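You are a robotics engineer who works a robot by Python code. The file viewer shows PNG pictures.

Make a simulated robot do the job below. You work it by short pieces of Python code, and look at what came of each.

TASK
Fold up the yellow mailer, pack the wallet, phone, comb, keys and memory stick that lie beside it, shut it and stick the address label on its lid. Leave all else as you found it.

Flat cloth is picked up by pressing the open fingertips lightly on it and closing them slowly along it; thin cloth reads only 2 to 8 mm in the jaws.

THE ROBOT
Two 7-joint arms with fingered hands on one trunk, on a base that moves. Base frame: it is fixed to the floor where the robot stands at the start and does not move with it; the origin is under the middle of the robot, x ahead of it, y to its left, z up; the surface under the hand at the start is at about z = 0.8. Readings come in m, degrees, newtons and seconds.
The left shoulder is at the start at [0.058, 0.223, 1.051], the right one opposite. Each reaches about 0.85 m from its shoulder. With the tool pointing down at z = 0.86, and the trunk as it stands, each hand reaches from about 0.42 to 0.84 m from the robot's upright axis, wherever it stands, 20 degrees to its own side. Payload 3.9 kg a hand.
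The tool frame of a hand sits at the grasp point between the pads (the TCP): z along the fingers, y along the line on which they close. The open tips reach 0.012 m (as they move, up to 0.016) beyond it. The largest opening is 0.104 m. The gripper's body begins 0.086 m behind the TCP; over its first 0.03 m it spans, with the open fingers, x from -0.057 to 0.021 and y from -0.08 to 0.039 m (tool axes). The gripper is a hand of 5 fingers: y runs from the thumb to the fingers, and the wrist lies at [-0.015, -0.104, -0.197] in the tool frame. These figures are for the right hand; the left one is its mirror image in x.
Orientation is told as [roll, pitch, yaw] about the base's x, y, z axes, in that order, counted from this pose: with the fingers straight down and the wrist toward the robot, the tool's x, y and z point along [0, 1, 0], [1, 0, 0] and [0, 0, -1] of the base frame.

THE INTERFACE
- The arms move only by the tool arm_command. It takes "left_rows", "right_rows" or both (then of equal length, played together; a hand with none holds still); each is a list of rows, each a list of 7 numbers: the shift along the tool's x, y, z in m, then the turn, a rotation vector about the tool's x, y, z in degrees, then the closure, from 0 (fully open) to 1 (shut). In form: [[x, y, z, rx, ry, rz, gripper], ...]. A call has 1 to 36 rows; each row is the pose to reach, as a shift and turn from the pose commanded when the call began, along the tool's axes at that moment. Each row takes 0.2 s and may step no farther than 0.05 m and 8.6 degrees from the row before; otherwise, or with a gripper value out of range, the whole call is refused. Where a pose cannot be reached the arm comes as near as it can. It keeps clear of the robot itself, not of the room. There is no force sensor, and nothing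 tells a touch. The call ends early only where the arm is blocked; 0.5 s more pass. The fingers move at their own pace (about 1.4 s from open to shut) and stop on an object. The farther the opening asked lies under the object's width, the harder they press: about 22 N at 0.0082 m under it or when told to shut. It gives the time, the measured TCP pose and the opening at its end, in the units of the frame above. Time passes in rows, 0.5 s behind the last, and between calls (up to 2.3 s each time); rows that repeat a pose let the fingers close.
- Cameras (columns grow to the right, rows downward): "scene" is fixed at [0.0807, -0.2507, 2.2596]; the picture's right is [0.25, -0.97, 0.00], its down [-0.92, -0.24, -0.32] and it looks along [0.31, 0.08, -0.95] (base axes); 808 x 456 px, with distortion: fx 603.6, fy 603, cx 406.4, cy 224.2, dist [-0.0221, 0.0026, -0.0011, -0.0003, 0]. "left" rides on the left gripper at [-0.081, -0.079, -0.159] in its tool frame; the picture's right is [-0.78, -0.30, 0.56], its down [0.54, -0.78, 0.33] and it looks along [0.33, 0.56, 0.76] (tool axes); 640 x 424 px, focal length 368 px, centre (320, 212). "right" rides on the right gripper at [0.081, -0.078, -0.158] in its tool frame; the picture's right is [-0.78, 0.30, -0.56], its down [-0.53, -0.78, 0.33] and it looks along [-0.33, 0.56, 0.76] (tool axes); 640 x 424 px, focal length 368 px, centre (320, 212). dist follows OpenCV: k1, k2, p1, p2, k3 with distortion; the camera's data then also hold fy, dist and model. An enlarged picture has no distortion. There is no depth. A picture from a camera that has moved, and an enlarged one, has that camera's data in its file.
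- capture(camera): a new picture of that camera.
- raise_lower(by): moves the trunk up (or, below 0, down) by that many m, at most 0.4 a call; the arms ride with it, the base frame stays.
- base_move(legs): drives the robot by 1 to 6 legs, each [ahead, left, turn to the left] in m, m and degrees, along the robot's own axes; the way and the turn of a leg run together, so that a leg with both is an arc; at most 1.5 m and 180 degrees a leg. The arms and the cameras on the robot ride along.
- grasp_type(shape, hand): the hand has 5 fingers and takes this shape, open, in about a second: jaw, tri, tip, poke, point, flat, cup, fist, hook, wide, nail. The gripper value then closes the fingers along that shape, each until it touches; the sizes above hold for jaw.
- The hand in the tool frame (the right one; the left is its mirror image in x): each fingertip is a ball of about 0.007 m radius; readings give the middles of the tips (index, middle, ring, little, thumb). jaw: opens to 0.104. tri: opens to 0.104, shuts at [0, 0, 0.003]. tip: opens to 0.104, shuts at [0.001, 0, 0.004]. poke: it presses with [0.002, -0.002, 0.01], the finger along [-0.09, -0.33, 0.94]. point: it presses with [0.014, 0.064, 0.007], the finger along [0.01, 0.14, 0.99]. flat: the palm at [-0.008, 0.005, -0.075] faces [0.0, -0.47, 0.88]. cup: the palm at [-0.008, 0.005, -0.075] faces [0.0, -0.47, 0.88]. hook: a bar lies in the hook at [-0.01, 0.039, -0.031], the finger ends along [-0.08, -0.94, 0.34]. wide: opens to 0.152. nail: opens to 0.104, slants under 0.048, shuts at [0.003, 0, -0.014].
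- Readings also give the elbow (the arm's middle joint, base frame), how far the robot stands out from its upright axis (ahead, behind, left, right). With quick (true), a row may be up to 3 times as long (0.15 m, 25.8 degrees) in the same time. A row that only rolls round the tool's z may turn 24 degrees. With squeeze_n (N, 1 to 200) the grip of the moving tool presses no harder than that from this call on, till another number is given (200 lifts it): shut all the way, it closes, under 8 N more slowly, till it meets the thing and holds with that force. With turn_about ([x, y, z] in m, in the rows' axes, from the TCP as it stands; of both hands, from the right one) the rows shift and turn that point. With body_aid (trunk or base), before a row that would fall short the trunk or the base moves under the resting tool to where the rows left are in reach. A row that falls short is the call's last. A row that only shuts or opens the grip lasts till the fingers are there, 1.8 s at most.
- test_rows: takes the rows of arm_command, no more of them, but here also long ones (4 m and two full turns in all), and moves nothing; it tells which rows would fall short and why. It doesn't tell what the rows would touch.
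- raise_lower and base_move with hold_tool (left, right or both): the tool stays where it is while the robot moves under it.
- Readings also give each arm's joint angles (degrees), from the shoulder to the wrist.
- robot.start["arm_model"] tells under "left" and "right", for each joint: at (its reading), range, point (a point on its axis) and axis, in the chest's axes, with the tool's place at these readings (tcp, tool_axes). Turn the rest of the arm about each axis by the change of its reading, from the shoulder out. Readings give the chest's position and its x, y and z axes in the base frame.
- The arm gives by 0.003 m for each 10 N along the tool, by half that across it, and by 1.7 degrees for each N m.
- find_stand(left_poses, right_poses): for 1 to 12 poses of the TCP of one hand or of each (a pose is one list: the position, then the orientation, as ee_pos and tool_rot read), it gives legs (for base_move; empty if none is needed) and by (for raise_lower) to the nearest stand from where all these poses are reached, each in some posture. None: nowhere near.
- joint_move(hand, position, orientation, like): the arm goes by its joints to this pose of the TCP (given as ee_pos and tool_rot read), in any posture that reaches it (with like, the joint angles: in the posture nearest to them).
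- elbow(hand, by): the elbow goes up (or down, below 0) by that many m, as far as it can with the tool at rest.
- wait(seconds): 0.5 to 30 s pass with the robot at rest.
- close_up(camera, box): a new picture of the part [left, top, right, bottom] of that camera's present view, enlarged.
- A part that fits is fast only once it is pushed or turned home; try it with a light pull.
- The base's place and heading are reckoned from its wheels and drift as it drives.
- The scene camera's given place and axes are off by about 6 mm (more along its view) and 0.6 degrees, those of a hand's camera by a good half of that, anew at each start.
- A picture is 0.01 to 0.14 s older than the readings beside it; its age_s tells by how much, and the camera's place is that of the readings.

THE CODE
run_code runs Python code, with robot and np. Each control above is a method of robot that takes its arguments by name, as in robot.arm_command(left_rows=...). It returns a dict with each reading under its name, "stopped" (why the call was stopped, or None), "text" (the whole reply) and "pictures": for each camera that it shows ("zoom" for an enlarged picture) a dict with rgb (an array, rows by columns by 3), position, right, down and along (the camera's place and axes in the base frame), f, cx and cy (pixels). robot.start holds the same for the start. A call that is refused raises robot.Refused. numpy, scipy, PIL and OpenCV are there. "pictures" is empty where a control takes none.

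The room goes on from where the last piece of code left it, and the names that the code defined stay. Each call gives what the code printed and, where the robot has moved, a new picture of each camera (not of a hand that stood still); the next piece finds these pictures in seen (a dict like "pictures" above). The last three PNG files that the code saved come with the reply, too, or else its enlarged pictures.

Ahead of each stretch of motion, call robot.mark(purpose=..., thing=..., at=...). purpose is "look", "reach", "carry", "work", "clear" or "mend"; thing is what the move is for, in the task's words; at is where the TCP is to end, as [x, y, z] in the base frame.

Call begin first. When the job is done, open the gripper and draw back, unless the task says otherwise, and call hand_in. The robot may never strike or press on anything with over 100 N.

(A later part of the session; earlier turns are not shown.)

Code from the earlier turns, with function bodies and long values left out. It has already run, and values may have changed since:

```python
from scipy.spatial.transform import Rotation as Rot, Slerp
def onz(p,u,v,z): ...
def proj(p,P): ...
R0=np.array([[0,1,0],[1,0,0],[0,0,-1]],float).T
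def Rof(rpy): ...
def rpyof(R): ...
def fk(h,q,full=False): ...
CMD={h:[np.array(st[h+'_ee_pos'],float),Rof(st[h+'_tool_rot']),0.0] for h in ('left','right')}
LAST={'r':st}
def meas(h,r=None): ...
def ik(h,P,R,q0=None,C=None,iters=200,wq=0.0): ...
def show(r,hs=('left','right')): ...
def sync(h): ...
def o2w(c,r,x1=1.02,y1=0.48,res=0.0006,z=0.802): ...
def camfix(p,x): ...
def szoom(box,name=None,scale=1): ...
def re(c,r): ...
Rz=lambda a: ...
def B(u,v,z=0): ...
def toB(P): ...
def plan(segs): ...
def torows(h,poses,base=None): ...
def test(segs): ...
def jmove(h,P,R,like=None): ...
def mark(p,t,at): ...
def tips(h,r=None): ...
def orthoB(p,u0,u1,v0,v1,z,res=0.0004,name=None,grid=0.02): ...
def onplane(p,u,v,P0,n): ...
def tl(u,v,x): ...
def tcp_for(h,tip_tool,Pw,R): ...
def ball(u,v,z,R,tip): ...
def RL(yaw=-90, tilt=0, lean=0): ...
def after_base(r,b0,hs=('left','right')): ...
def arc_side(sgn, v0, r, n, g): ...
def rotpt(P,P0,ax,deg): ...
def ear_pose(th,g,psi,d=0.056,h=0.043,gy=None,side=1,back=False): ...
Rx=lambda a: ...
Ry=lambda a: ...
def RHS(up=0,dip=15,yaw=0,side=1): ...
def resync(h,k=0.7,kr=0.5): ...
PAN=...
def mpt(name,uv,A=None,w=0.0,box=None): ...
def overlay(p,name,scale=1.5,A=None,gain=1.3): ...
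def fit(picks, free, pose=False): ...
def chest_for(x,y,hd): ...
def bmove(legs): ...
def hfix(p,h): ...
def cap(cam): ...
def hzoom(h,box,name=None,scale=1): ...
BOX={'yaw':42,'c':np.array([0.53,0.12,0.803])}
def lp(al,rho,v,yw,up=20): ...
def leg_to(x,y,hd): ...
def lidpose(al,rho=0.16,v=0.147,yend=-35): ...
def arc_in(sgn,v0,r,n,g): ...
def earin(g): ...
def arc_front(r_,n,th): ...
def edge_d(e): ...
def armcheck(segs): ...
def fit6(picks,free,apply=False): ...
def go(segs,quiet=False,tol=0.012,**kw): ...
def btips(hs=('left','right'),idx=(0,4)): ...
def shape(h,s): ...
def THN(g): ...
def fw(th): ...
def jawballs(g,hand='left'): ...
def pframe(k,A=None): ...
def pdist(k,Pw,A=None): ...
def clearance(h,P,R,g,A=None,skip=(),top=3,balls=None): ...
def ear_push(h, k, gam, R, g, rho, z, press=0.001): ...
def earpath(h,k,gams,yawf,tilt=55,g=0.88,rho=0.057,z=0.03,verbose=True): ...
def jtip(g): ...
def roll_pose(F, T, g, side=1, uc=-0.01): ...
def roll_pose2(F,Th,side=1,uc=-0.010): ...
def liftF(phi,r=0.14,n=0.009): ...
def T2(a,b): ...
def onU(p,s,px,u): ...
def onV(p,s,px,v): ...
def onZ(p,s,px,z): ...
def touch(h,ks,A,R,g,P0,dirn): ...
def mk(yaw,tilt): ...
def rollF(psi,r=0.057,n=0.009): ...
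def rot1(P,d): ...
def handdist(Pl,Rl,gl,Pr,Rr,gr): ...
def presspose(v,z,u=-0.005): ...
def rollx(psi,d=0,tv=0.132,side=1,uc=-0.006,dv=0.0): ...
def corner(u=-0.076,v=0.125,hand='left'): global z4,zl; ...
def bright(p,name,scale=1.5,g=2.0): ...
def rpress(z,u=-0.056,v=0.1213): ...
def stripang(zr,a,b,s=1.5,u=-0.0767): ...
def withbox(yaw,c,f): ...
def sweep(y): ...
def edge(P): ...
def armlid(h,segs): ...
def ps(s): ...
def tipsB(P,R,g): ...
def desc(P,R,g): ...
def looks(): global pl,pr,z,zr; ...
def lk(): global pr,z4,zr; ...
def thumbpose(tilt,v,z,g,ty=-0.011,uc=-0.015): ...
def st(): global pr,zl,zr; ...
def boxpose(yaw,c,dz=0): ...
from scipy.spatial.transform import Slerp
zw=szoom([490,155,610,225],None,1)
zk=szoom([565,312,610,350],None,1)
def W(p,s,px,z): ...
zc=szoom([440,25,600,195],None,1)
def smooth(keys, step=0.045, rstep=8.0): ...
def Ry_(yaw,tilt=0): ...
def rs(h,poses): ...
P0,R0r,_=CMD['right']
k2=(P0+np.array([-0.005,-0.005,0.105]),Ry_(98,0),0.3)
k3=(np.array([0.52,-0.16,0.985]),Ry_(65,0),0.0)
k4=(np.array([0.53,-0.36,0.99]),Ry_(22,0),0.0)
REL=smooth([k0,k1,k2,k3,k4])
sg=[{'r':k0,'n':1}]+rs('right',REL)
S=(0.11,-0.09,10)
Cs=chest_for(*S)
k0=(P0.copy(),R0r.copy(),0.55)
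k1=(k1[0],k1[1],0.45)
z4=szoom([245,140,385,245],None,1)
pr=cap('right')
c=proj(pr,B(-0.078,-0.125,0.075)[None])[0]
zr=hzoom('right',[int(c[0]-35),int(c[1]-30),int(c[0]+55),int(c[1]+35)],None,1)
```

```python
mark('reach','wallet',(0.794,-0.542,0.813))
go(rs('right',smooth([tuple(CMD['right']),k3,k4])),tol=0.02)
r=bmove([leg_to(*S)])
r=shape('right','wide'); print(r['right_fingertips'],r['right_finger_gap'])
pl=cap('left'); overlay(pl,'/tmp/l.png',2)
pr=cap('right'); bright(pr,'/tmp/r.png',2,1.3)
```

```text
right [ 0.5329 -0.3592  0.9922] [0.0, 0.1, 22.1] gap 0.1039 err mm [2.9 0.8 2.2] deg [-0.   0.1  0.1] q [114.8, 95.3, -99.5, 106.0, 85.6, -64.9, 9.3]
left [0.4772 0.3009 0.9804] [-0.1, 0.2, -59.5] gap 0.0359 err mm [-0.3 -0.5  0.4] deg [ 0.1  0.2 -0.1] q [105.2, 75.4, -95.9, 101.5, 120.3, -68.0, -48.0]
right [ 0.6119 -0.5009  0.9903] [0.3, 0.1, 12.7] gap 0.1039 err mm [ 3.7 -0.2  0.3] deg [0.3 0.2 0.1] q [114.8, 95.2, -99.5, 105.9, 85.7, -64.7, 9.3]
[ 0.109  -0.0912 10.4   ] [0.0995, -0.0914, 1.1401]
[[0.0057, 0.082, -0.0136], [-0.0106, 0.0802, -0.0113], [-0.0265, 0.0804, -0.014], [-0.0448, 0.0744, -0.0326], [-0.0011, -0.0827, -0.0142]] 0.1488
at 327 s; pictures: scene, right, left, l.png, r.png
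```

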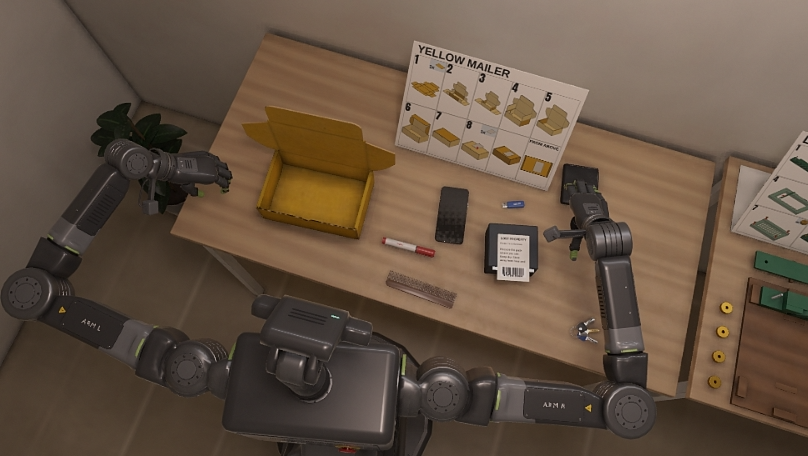

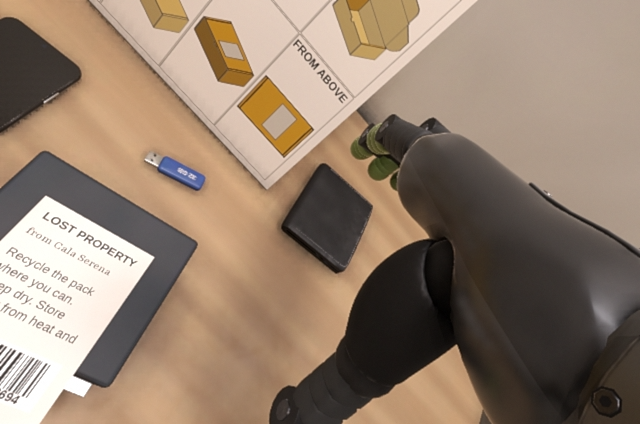

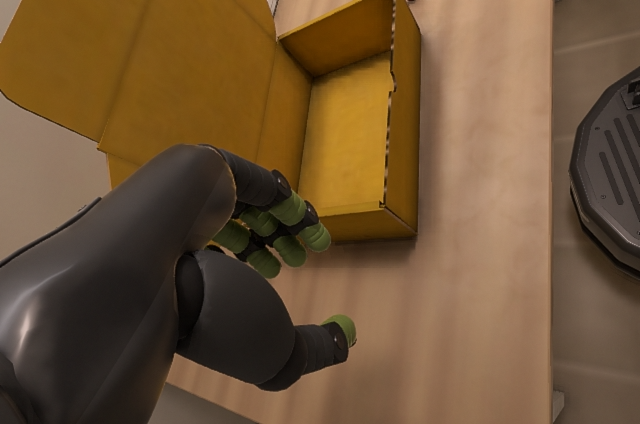

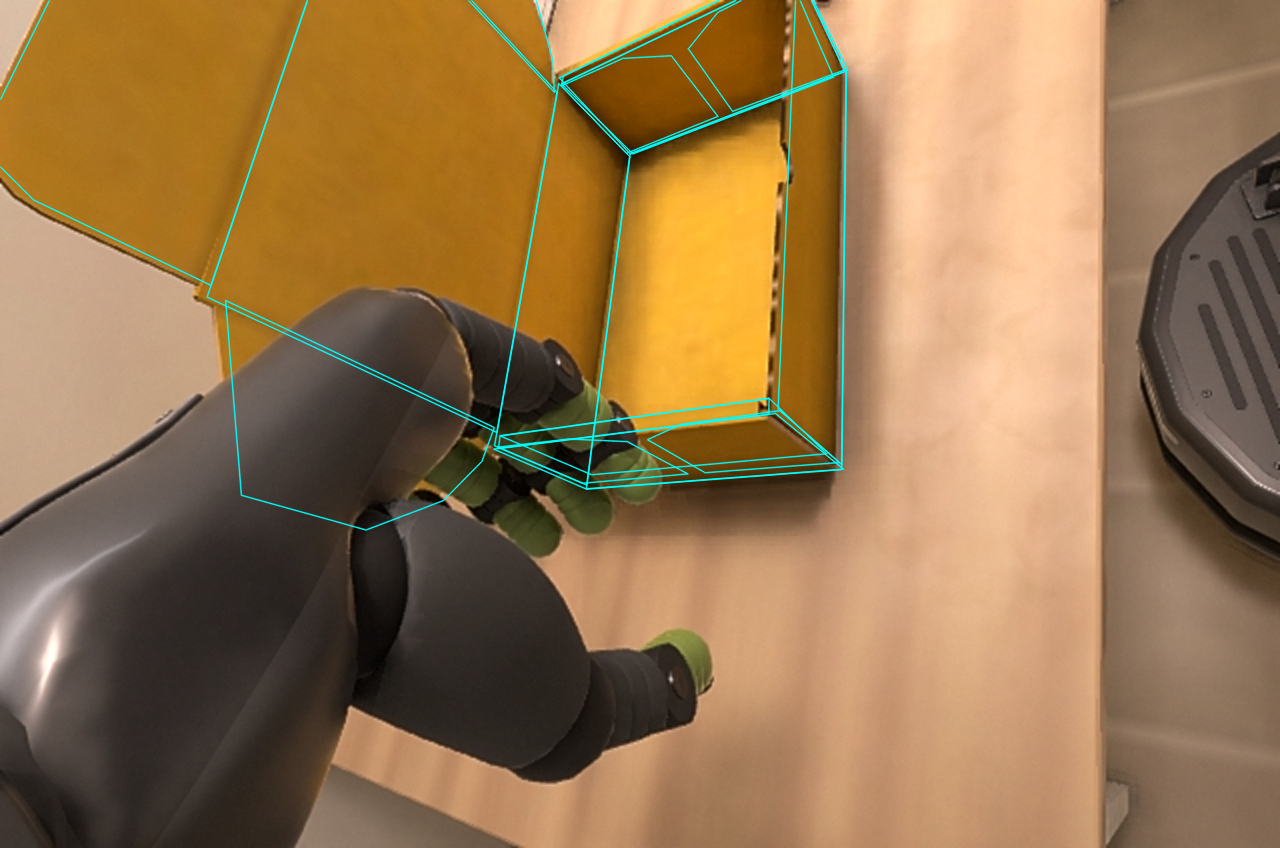

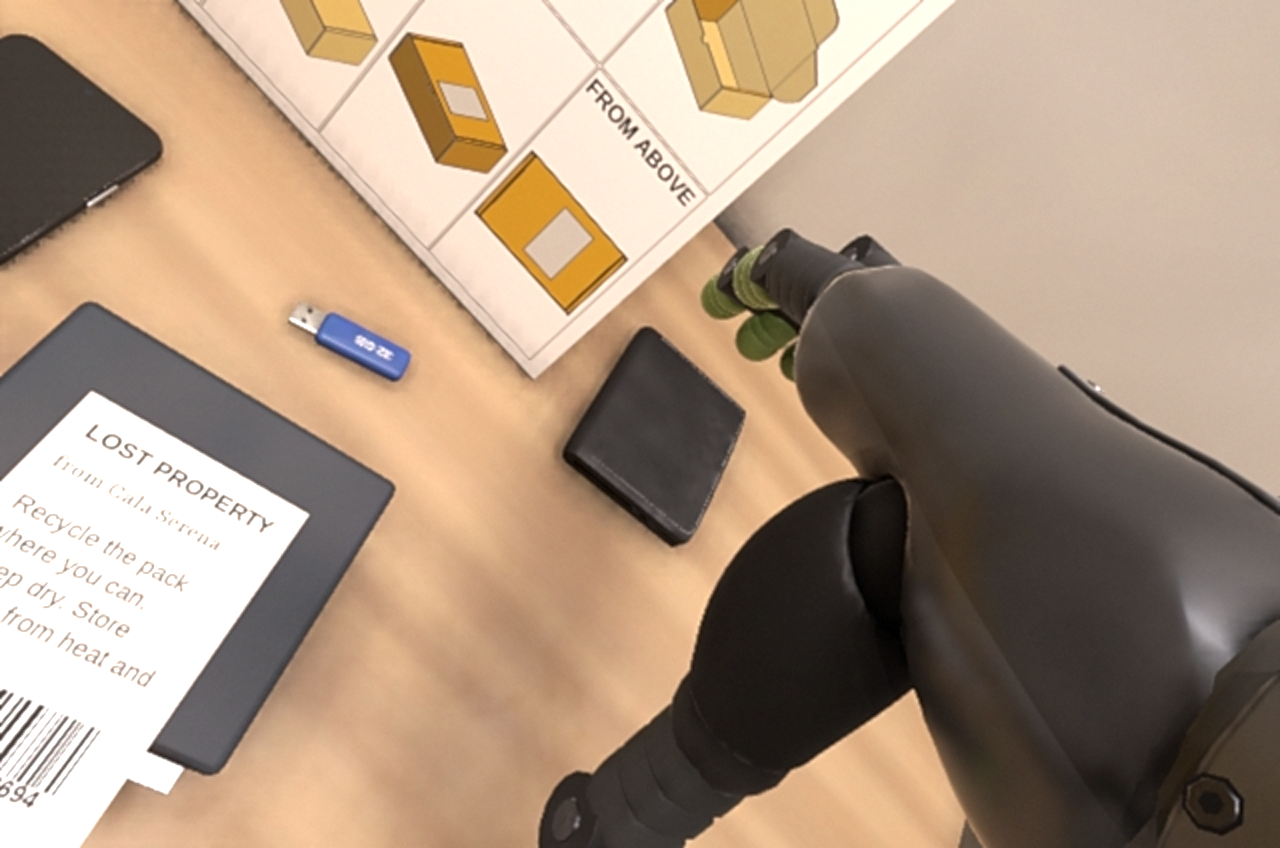

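```python
zl=hzoom('left',[305,45,400,95],None,1); bright(zl,'/tmp/a.png',1.8,2.0)
PRW=pr
for nm_,px,zz in [('card corner',(535,378),0.802),('wallet bFR',(676,546),0.802),('wallet tBR',(745,413),0.82),('wallet tBL',(648,326),0.82),('stick usb',(289,321),0.806),('stick usb',(301,304),0.806)]:
    print(nm_,W(pr,2,px,zz))
zd=szoom([478,218,545,288],None,1); bright(zd,'/tmp/b.png',1.8,1.3)
zrw=hzoom('right',[265,150,390,285],None,1); bright(zrw,'/tmp/c.png',1.8,1.5)
```

```text
card corner [ 0.7649 -0.4676  0.802 ]
wallet bFR [ 0.7488 -0.5973  0.802 ]
wallet tBR [ 0.8514 -0.5844  0.82  ]
wallet tBL [ 0.8424 -0.4969  0.82  ]
stick usb [ 0.6848 -0.3625  0.806 ]
stick usb [ 0.6958 -0.3595  0.806 ]
at 327 s; pictures: a.png, b.png, c.png
```

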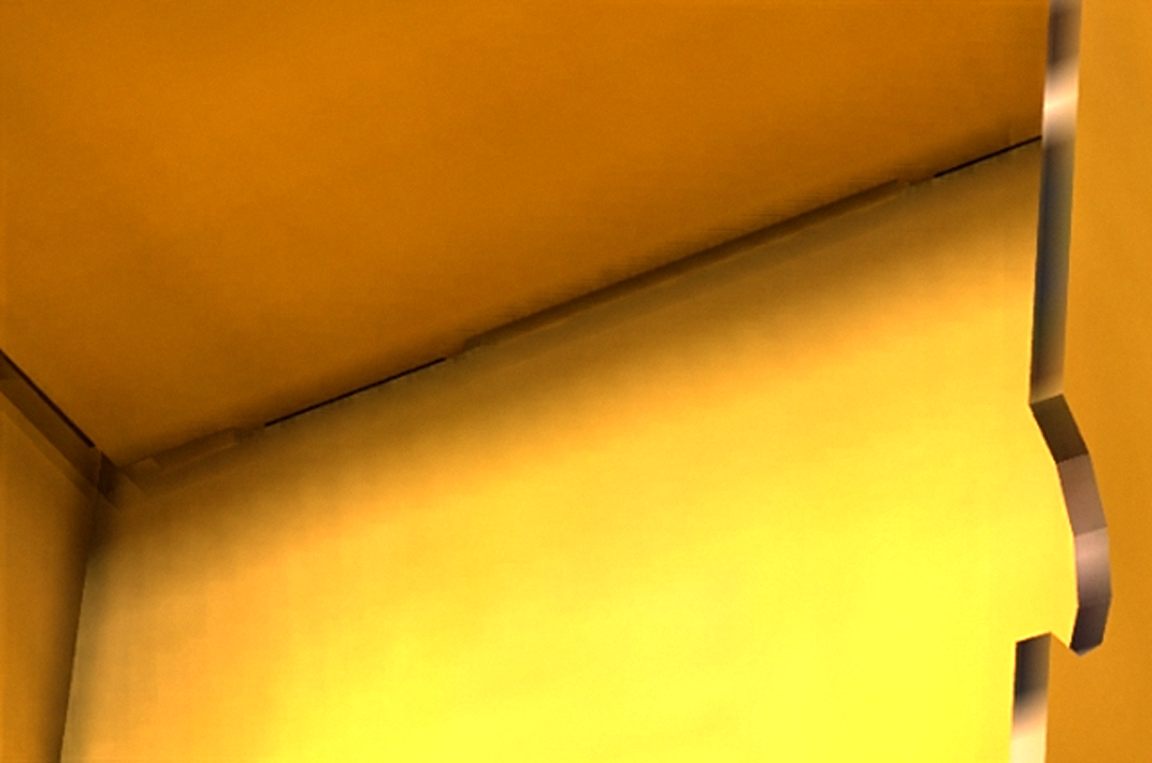

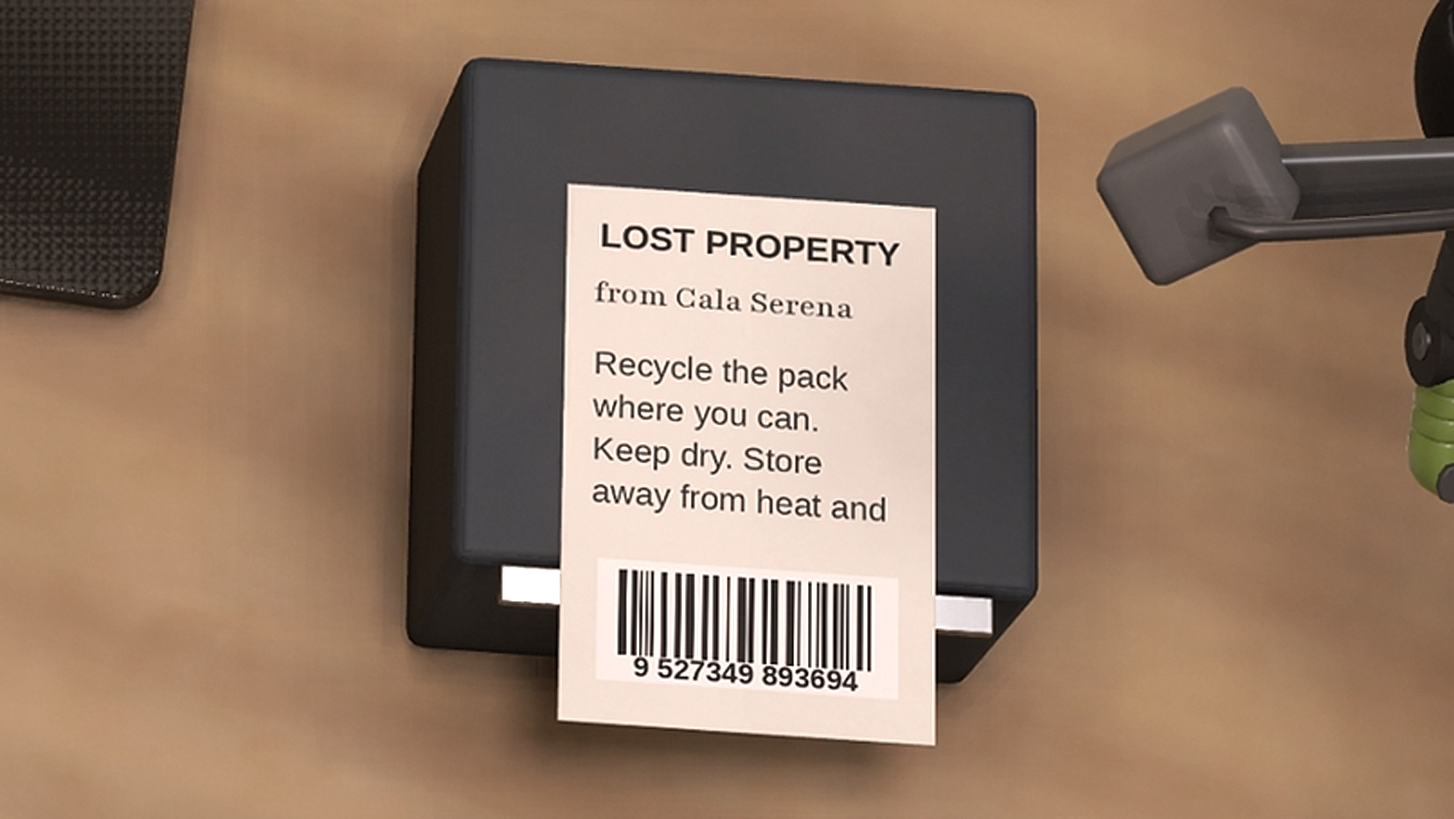

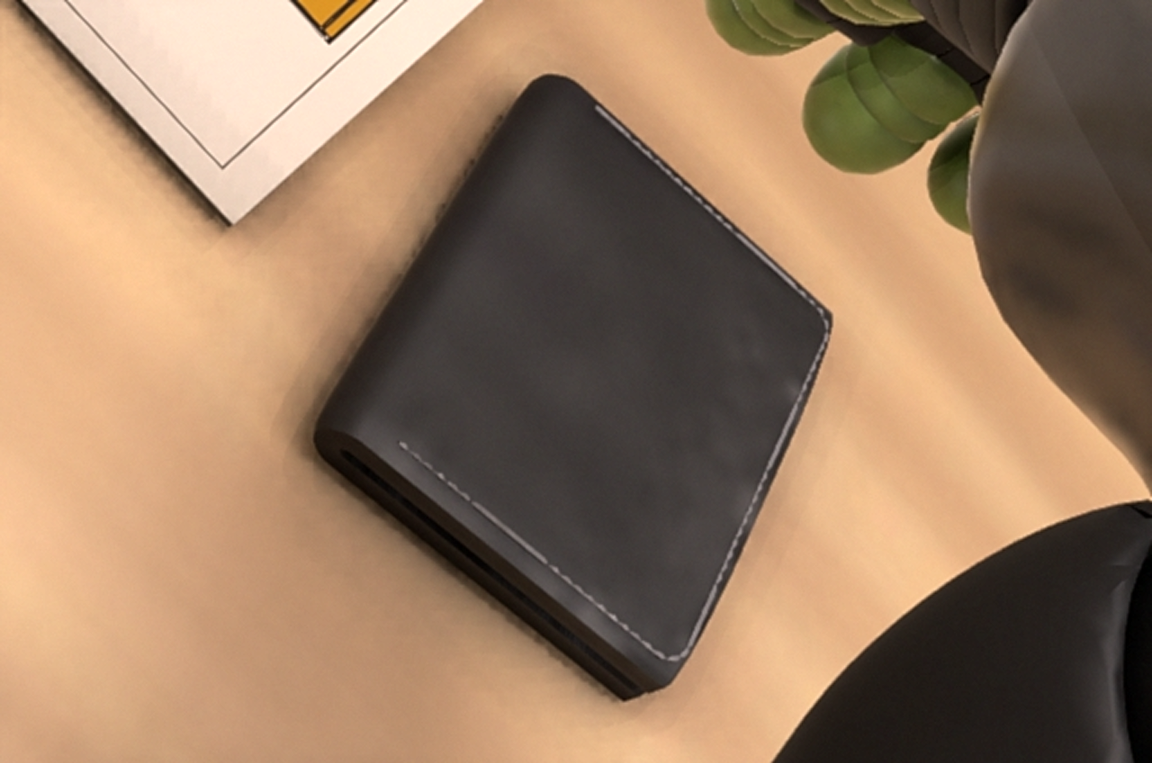

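```python
resync('right') if False else None
Rw=Ry_(5.7); Pw=np.array([0.7954,-0.540,0.8140])
ks=[tuple(CMD['right']),(np.array([0.70,-0.535,0.955]),Ry_(9),0.06),(np.array([0.785,-0.540,0.875]),Rw,0.13),(Pw+[0,0,0.022],Rw,0.13)]
sg=rs('right',smooth(ks))+[{'r':(Pw,Rw,0.13),'n':2}]
test(sg)
go(sg,tol=0.02); print(LAST['r']['right_fingertips']); print(tips('right').round(4))
zr=hzoom('right',[150,100,480,380],None,1); bright(zr,'/tmp/a.png',1.8,1.3)
z=szoom([545,150,615,220],None,1); bright(z,'/tmp/z.png',1.5,1.4)
```

```text
14 rows: every row is in reach
right fingertips at the last pose, as now bent (base frame): [[0.878, -0.526, 0.829], [0.877, -0.543, 0.827], [0.879, -0.559, 0.83], [0.875, -0.578, 0.849], [0.714, -0.548, 0.83]]
right [ 0.7975 -0.5397  0.8167] [0.2, 0.1, 5.6] gap 0.1318 err mm [2.1 0.3 2.7] deg [ 0.2  0.1 -0.1] q [83.5, 58.5, -100.2, 47.0, 107.4, -36.2, -12.8]
[[0.0062, 0.0727, -0.0057], [-0.011, 0.0727, -0.0045], [-0.027, 0.0742, -0.0075], [-0.043, 0.0694, -0.0287], [0.0003, -0.0739, -0.0071]]
[[ 0.8693 -0.5265  0.8223]
 [ 0.8709 -0.5436  0.821 ]
 [ 0.874  -0.5594  0.824 ]
 [ 0.8708 -0.5758  0.8451]
 [ 0.7239 -0.5466  0.8239]]
at 331 s; pictures: scene, right, a.png, z.png
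```

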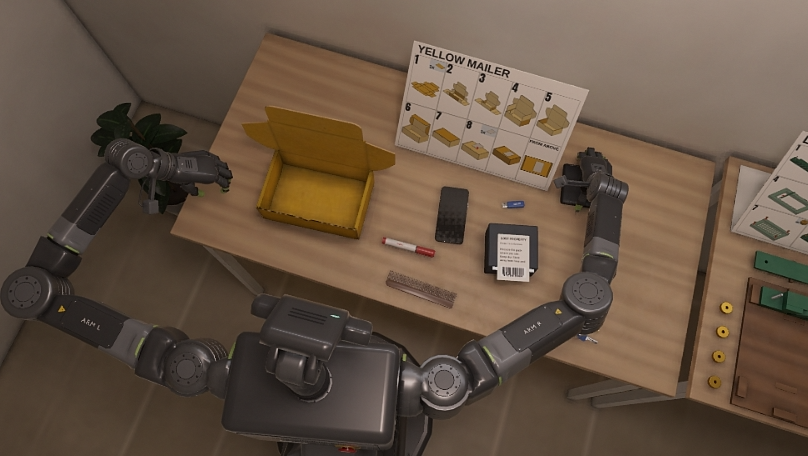

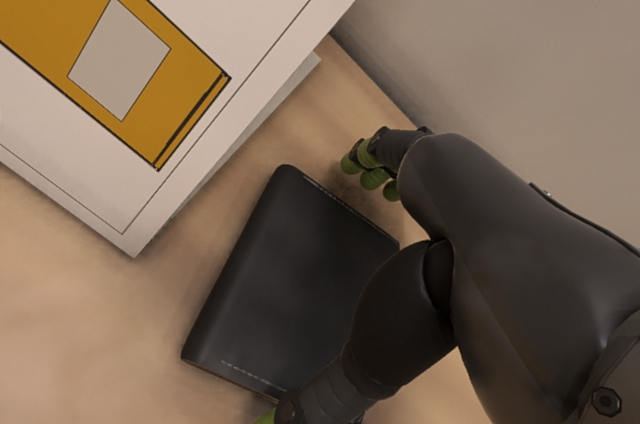

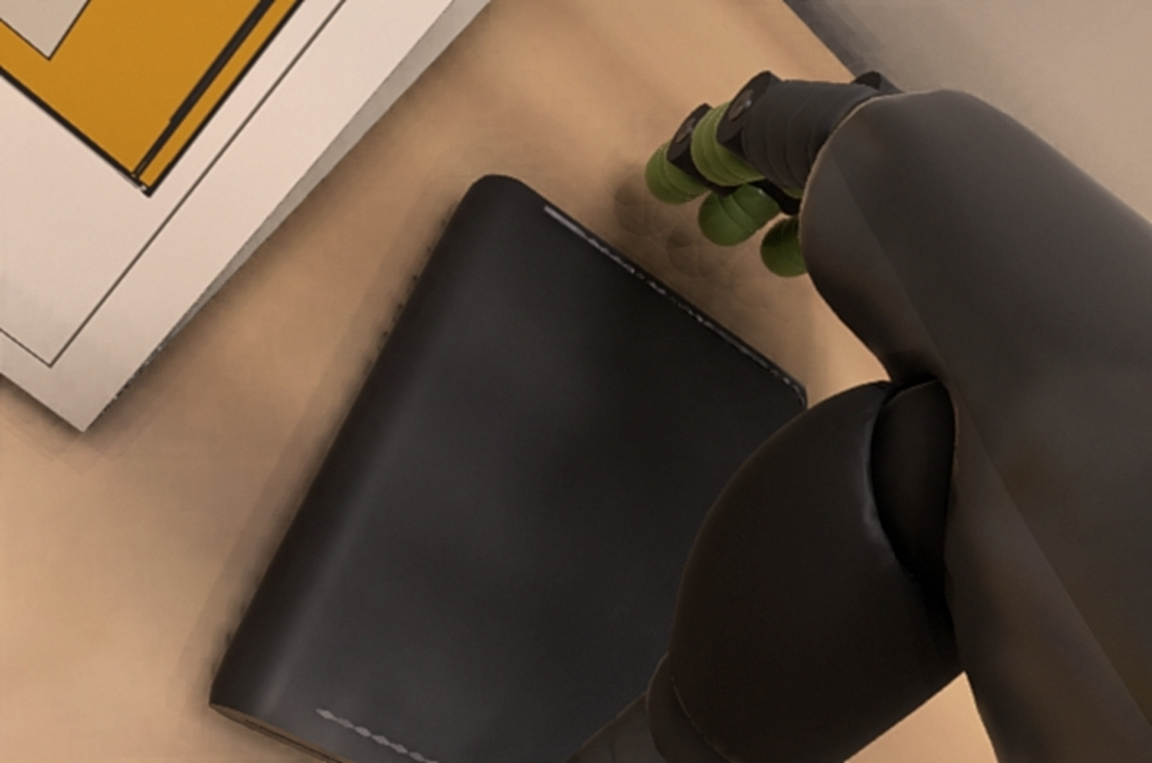

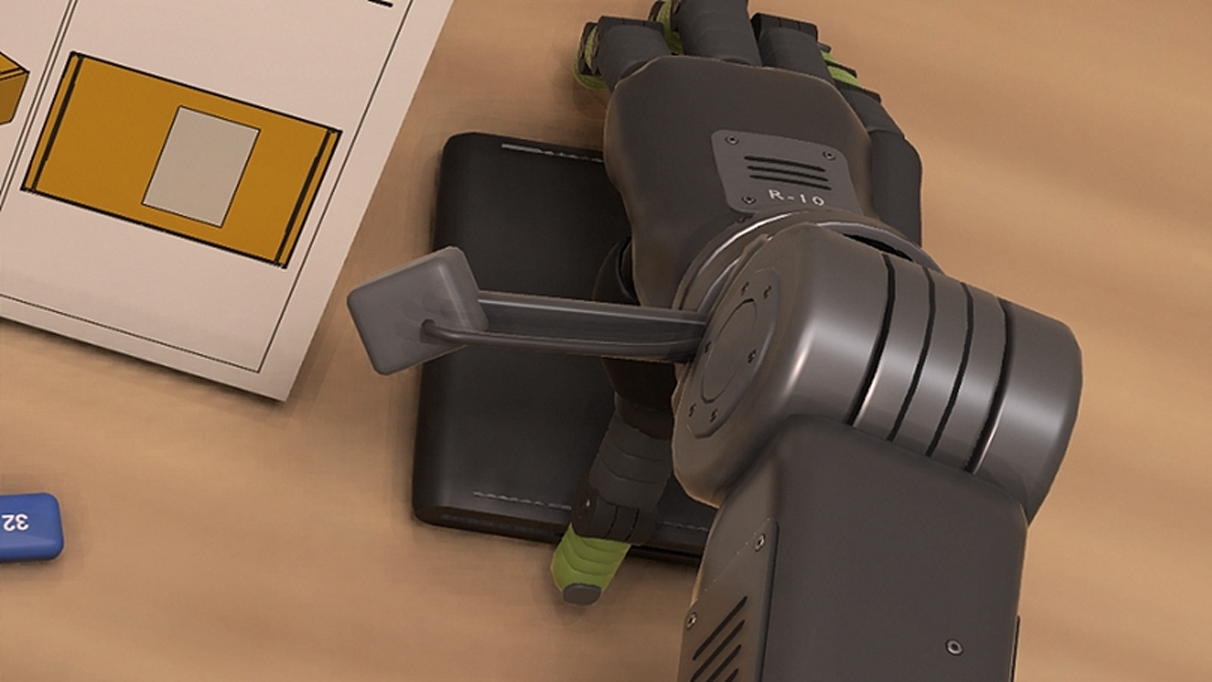

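```python
Pg=Pw+[-0.001,0,-0.004]
go([{'r':(Pg,Rw,0.2),'n':1},{'r':(Pg,Rw,1.0),'n':1}],tol=0.02); print(tips('right').round(4))
Tg=meas('right',LAST['r'])
mark('carry','wallet',B(0,0.03,0.012))
go([{'r':(Pg+[-0.002,0,0.015],Rw,1.0),'n':1},{'r':(Pg+[-0.015,0,0.075],Rw,1.0),'n':2}],tol=0.02); print(LAST['r']['right_fingertips'])
pr=cap('right'); bright(pr,'/tmp/a.png',2,1.3)
z=szoom([545,150,615,220],None,1); bright(z,'/tmp/z.png',1.5,1.4)
```

```text
right [ 0.7966 -0.54    0.813 ] [0.2, 0.0, 5.6] gap 0.1077 err mm [2.2 0.  3. ] deg [ 0.2  0.  -0.1] q [83.1, 58.7, -100.1, 47.2, 107.4, -35.7, -12.8]
[[ 0.8537 -0.5281  0.8102]
 [ 0.8523 -0.5462  0.8092]
 [ 0.8548 -0.5625  0.8138]
 [ 0.8561 -0.5778  0.831 ]
 [ 0.7292 -0.5465  0.8153]]
right [ 0.7801 -0.5414  0.8885] [0.2, 0.0, 5.6] gap 0.1034 err mm [ 0.7 -1.4  3.5] deg [ 0.2  0.  -0.1] q [96.7, 65.9, -105.5, 59.3, 100.3, -42.6, -4.0]
[[0.0061, 0.0547, 0.0039], [-0.0116, 0.0548, 0.0038], [-0.0271, 0.0538, 0.0007], [-0.0435, 0.0498, -0.0156], [0.0002, -0.0613, -0.0001]]
at 333 s; pictures: scene, right, a.png, z.png
```

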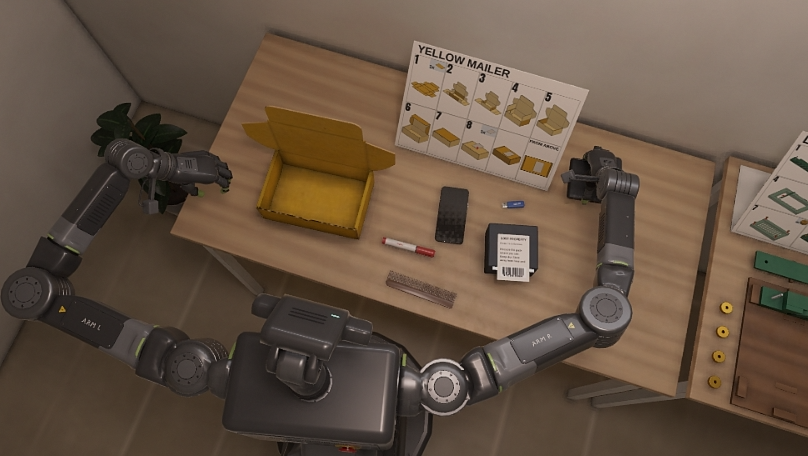

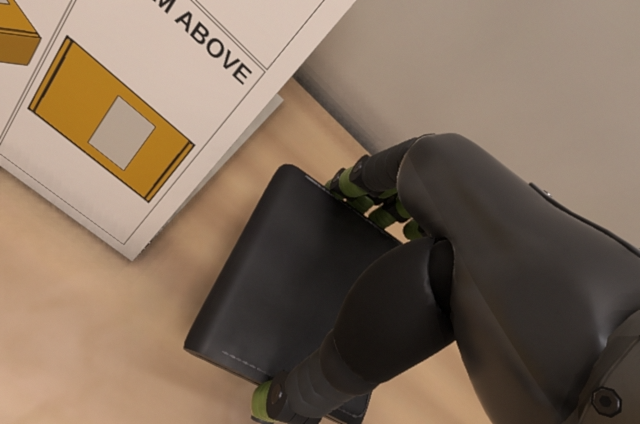

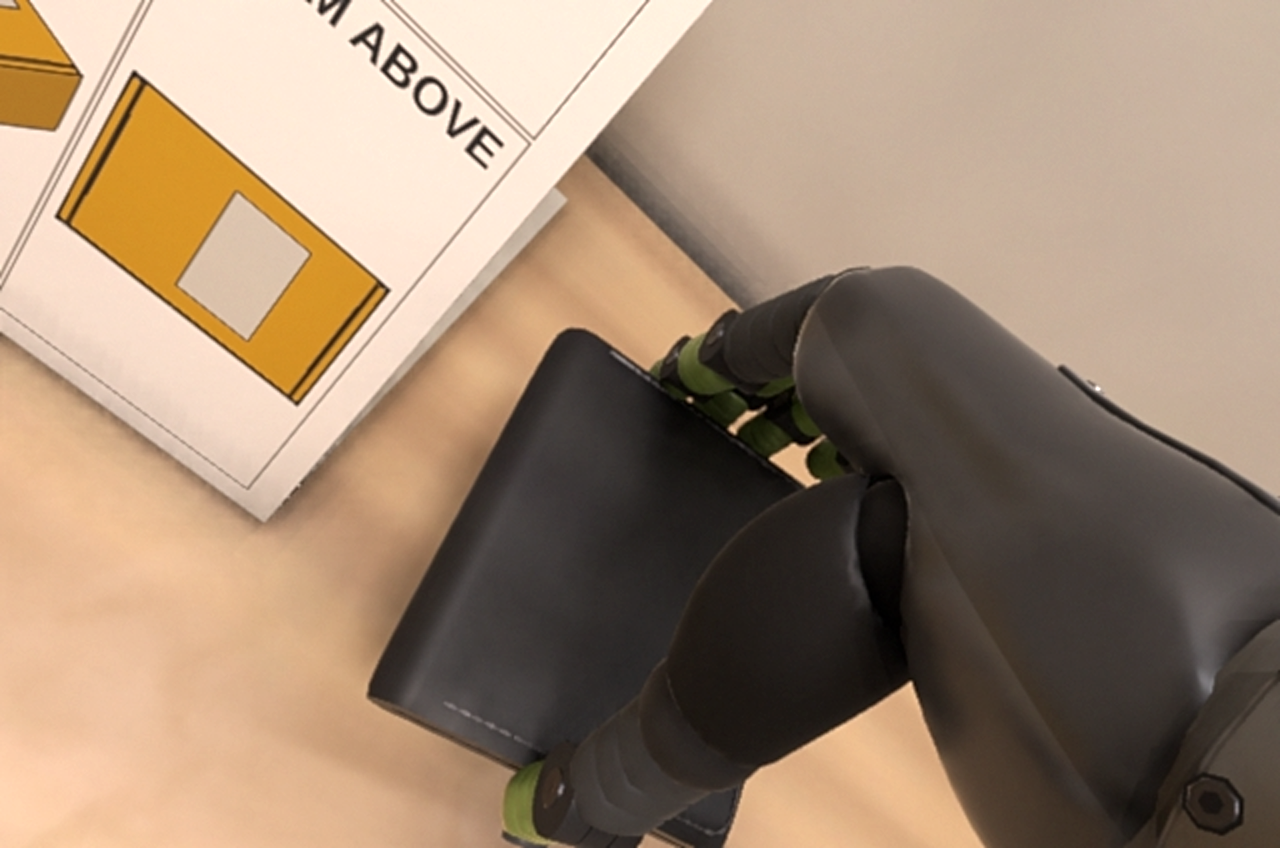

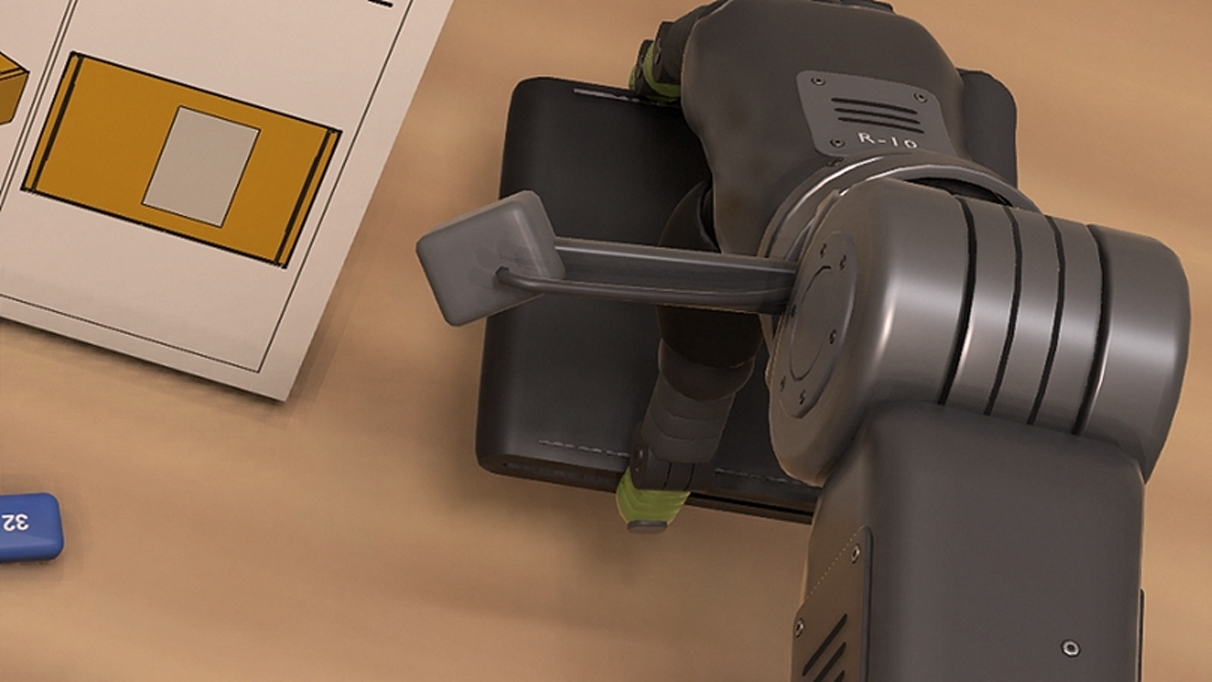

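```python
OFF=np.array([0.002,0.002,0])
BOX['c']=BOX['c']+OFF
Rp=RL(90); Pp=B(0.006,-0.023,0); Pp[2]=0.8135
def Z(P,z): return np.array([P[0],P[1],z])
ks=[tuple(CMD['right']),(np.array([0.72,-0.525,0.945]),Ry_(14),1.0),(np.array([0.615,-0.37,0.975]),Ry_(42),1.0),(np.array([0.565,-0.14,0.975]),Ry_(74),1.0),(Z(Pp+[-0.008,-0.025,0],0.945),RL(88),1.0),(Z(Pp,0.895),Rp,1.0),(Z(Pp,0.845),Rp,1.0)]
CW=smooth(ks)
def boxpts(cx,cy,hx,hy,z0,z1): return np.array([[cx+a*hx,cy+b*hy,z] for a in (-1,0,1) for b in (-1,0,1) for z in (z0,z1)])
wal=boxpts(-0.006,-0.003,0.046,0.055,-0.007,0.011)
def objclear(P,R,pts):
    Wp=P+pts@R.T; return sorted((round(float(pdist(k,Wp,None)[0].min())*1000,1),k) for k in PAN)[:1], round(float(Wp[:,0].max()),3)
for p in CW: print(p[0].round(3),clearance('right',p[0],p[1],0.0,top=1),objclear(p[0],p[1],wal))
sg=rs('right',CW); test(sg+[{'r':(Pp,Rp,1.0)}]); armcheck(sg)
```

```text
[ 0.749 -0.535  0.921] [(374.5, 'flR', 'cam')] ([(420.7, 'flR')], 0.809)
[ 0.72  -0.525  0.945] [(379.3, 'flR', 'cam')] ([(402.0, 'flR')], 0.783)
[ 0.693 -0.505  0.956] [(379.1, 'flR', 'cam')] ([(371.6, 'flR')], 0.76)
[ 0.666 -0.471  0.965] [(352.5, 'flR', 't0')] ([(330.4, 'flR')], 0.736)
[ 0.641 -0.429  0.971] [(303.5, 'flR', 't0')] ([(285.5, 'flR')], 0.713)
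[ 0.621 -0.387  0.975] [(255.7, 'flR', 't0')] ([(243.1, 'flR')], 0.695)
[ 0.607 -0.348  0.975] [(213.7, 'flR', 't0')] ([(207.6, 'flR')], 0.681)
[ 0.594 -0.308  0.975] [(173.3, 'flR', 't0')] ([(175.4, 'flR')], 0.668)
[ 0.583 -0.266  0.975] [(135.8, 'flR', 't0')] ([(148.6, 'flR')], 0.655)
[ 0.573 -0.223  0.975] [(101.3, 'flR', 't2')] ([(117.1, 'flR')], 0.643)
[ 0.567 -0.18   0.975] [(64.9, 'flR', 't3')] ([(75.9, 'flR')], 0.634)
[ 0.565 -0.137  0.975] [(39.4, 'flR', 't3')] ([(42.8, 'flR')], 0.629)
[ 0.566 -0.092  0.973] [(37.7, 'flR', 't3')] ([(37.7, 'flR')], 0.628)
[ 0.569 -0.044  0.969] [(36.0, 'lid', 't3')] ([(35.6, 'lid')], 0.628)
[0.572 0.001 0.961] [(28.3, 'tuck', 'b')] ([(32.8, 'lid')], 0.629)
[0.577 0.039 0.951] [(23.2, 'tuck', 'b')] ([(30.1, 'lid')], 0.63)
[0.582 0.066 0.932] [(17.3, 'lid', 'b')] ([(26.0, 'lid')], 0.635)
[0.587 0.078 0.888] [(12.6, 'lid', 'b')] ([(22.6, 'lid')], 0.641)
[0.587 0.078 0.845] [(13.3, 'lid', 'b')] ([(22.0, 'back')], 0.641)
35 rows: every row is in reach
right fingertips at the last pose, as now bent (base frame): [[0.579, 0.133, 0.813], [0.596, 0.132, 0.813], [0.612, 0.133, 0.817], [0.629, 0.13, 0.833], [0.589, 0.016, 0.817]]
right clearance 0.219 (33, array([ 0.528, -0.234,  1.089])) ik err 0.0 elbow range 64.0 117.0
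at 333 s; pictures: scene
```

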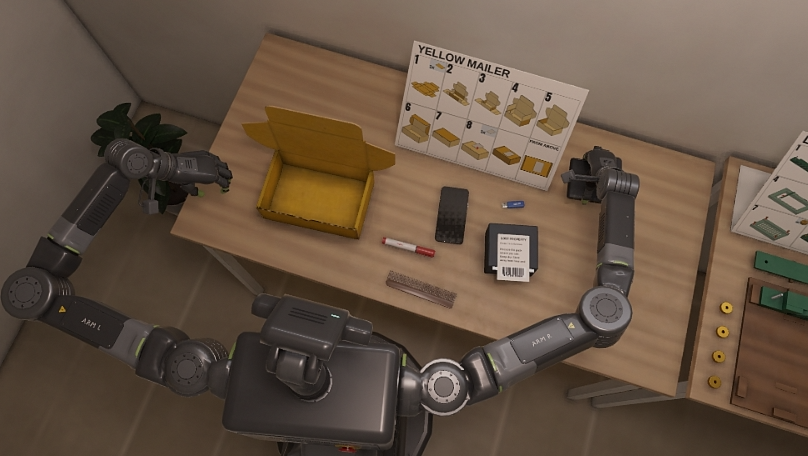

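```python
def rs(h,poses): return [{h[0]:p,'n':1,'v':0.05,'w':8.55} for p in poses]
Pp=B(0.000,-0.023,0); Pp[2]=0.8135
ks[-3:]=[(Z(Pp+[-0.008,-0.025,0],0.945),RL(88),1.0),(Z(Pp,0.895),Rp,1.0),(Z(Pp,0.835),Rp,1.0)]
go(rs('right',smooth(ks)),tol=0.02)
z=szoom([245,130,385,245],None,1); overlay(z,'/tmp/z.png',1.8)
pl=cap('left'); overlay(pl,'/tmp/l.png',2); btips(['right'],(0,2,4))
```

```text
right [0.5782 0.0775 0.8366] [0.3, 0.1, 92.5] gap 0.0952 err mm [-2.7 -0.6  1.6] deg [-0.1  0.3  0. ] q [88.7, 14.7, -100.4, 79.0, 102.4, -42.8, -25.1]
right [array([-0.0089,  0.0312,  0.0296]), array([0.025 , 0.0296, 0.0327]), array([-0.0037, -0.0853,  0.0328])]
at 338 s; pictures: scene, right, z.png, l.png
```

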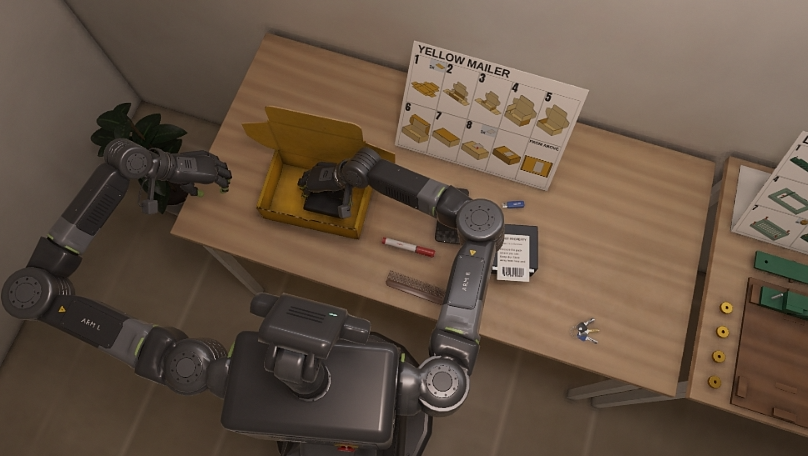

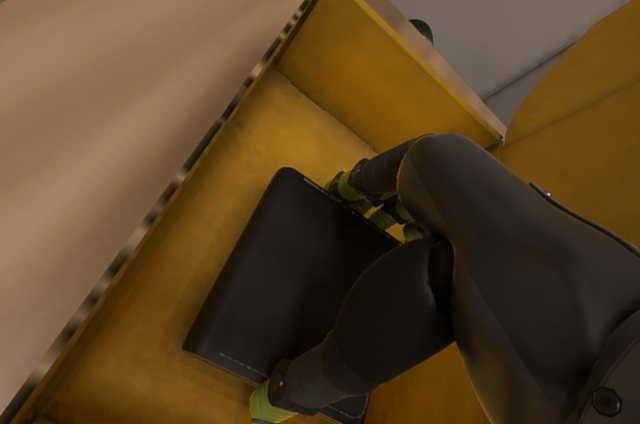

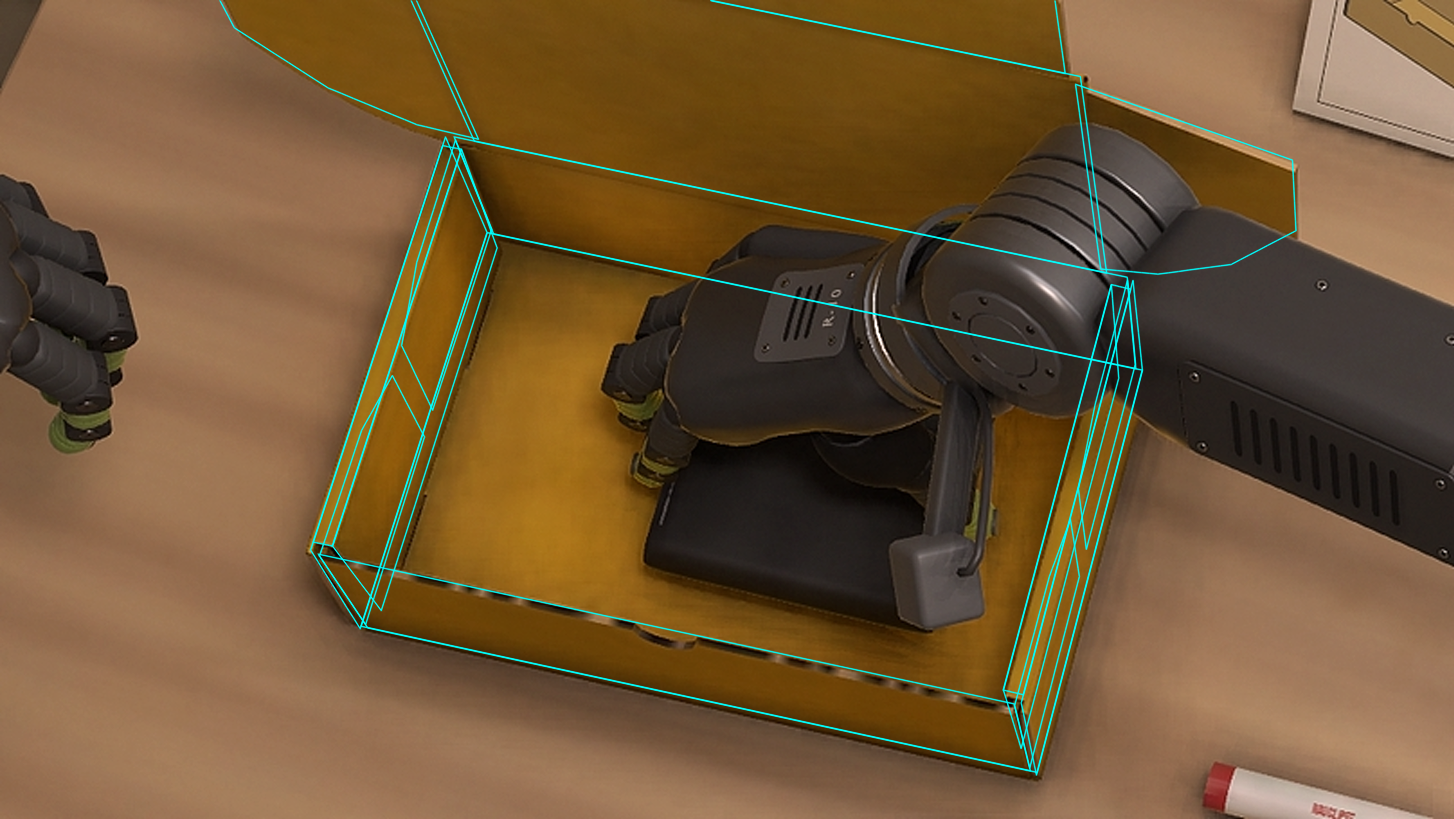

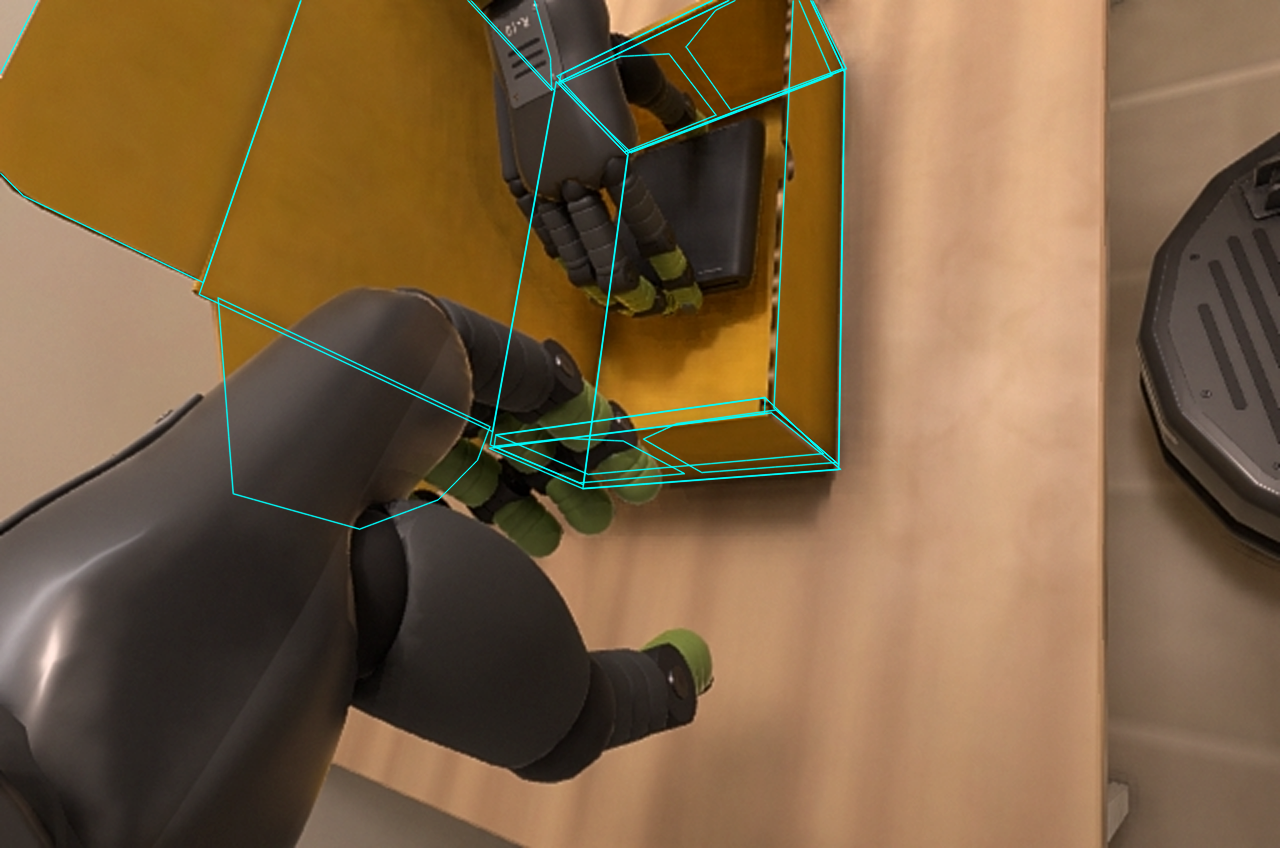

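```python
Pp[2]=0.8145
go([{'r':(Pp,Rp,1.0),'n':2},{'r':(Pp,Rp,0.16),'n':1}],tol=0.02); btips(['right'],(0,2,4))
def T3(a,b):
    X,res=T2(a,b); return B(*X).round(4),res
for nm_,a,b in [('disp BL',(470,58),(90,302)),('disp BR',(1034,96),(395,487)),('disp FR',(1036,598),(215,775)),('label BL',(568,183),(92,391)),('label BR',(935,208),(309,514)),('bar R',(992,635),(166,794))]:
    print(nm_,T3((zd,1.8,a),(PRW,2,b)))
z=szoom([245,130,385,245],None,1); overlay(z,'/tmp/z.png',1.8)
```

```text
right [0.5797 0.0794 0.8177] [0.3, 0.1, 92.5] gap 0.1279 err mm [-1.2  1.3  3.2] deg [-0.1  0.3  0. ] q [86.4, 13.9, -100.6, 77.1, 101.6, -41.8, -26.3]
right [array([-0.0067,  0.05  ,  0.0197]), array([0.0266, 0.049 , 0.0218]), array([-0.0002, -0.0933,  0.0191])]
disp BL (array([ 0.6047, -0.3379,  0.8808]), array([ 0. , -0.2, -0.1,  0.1]))
disp BR (array([ 0.616 , -0.4495,  0.9076]), array([-0.2,  0.5,  0.4, -0.3]))
disp FR (array([ 0.5231, -0.4728,  0.8748]), array([-2.4, -1. ,  1.4,  1.6]))
label BL (array([ 0.5823, -0.3629,  0.8854]), array([-0. , -1. , -0.3,  0.7]))
label BR (array([ 0.5934, -0.4361,  0.8948]), array([-0.1, -1.1, -0.3,  0.9]))
bar R (array([ 0.5126, -0.4653,  0.8768]), array([-2.3, -1.1,  1.3,  1.6]))
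at 340 s; pictures: scene, right, z.png
```

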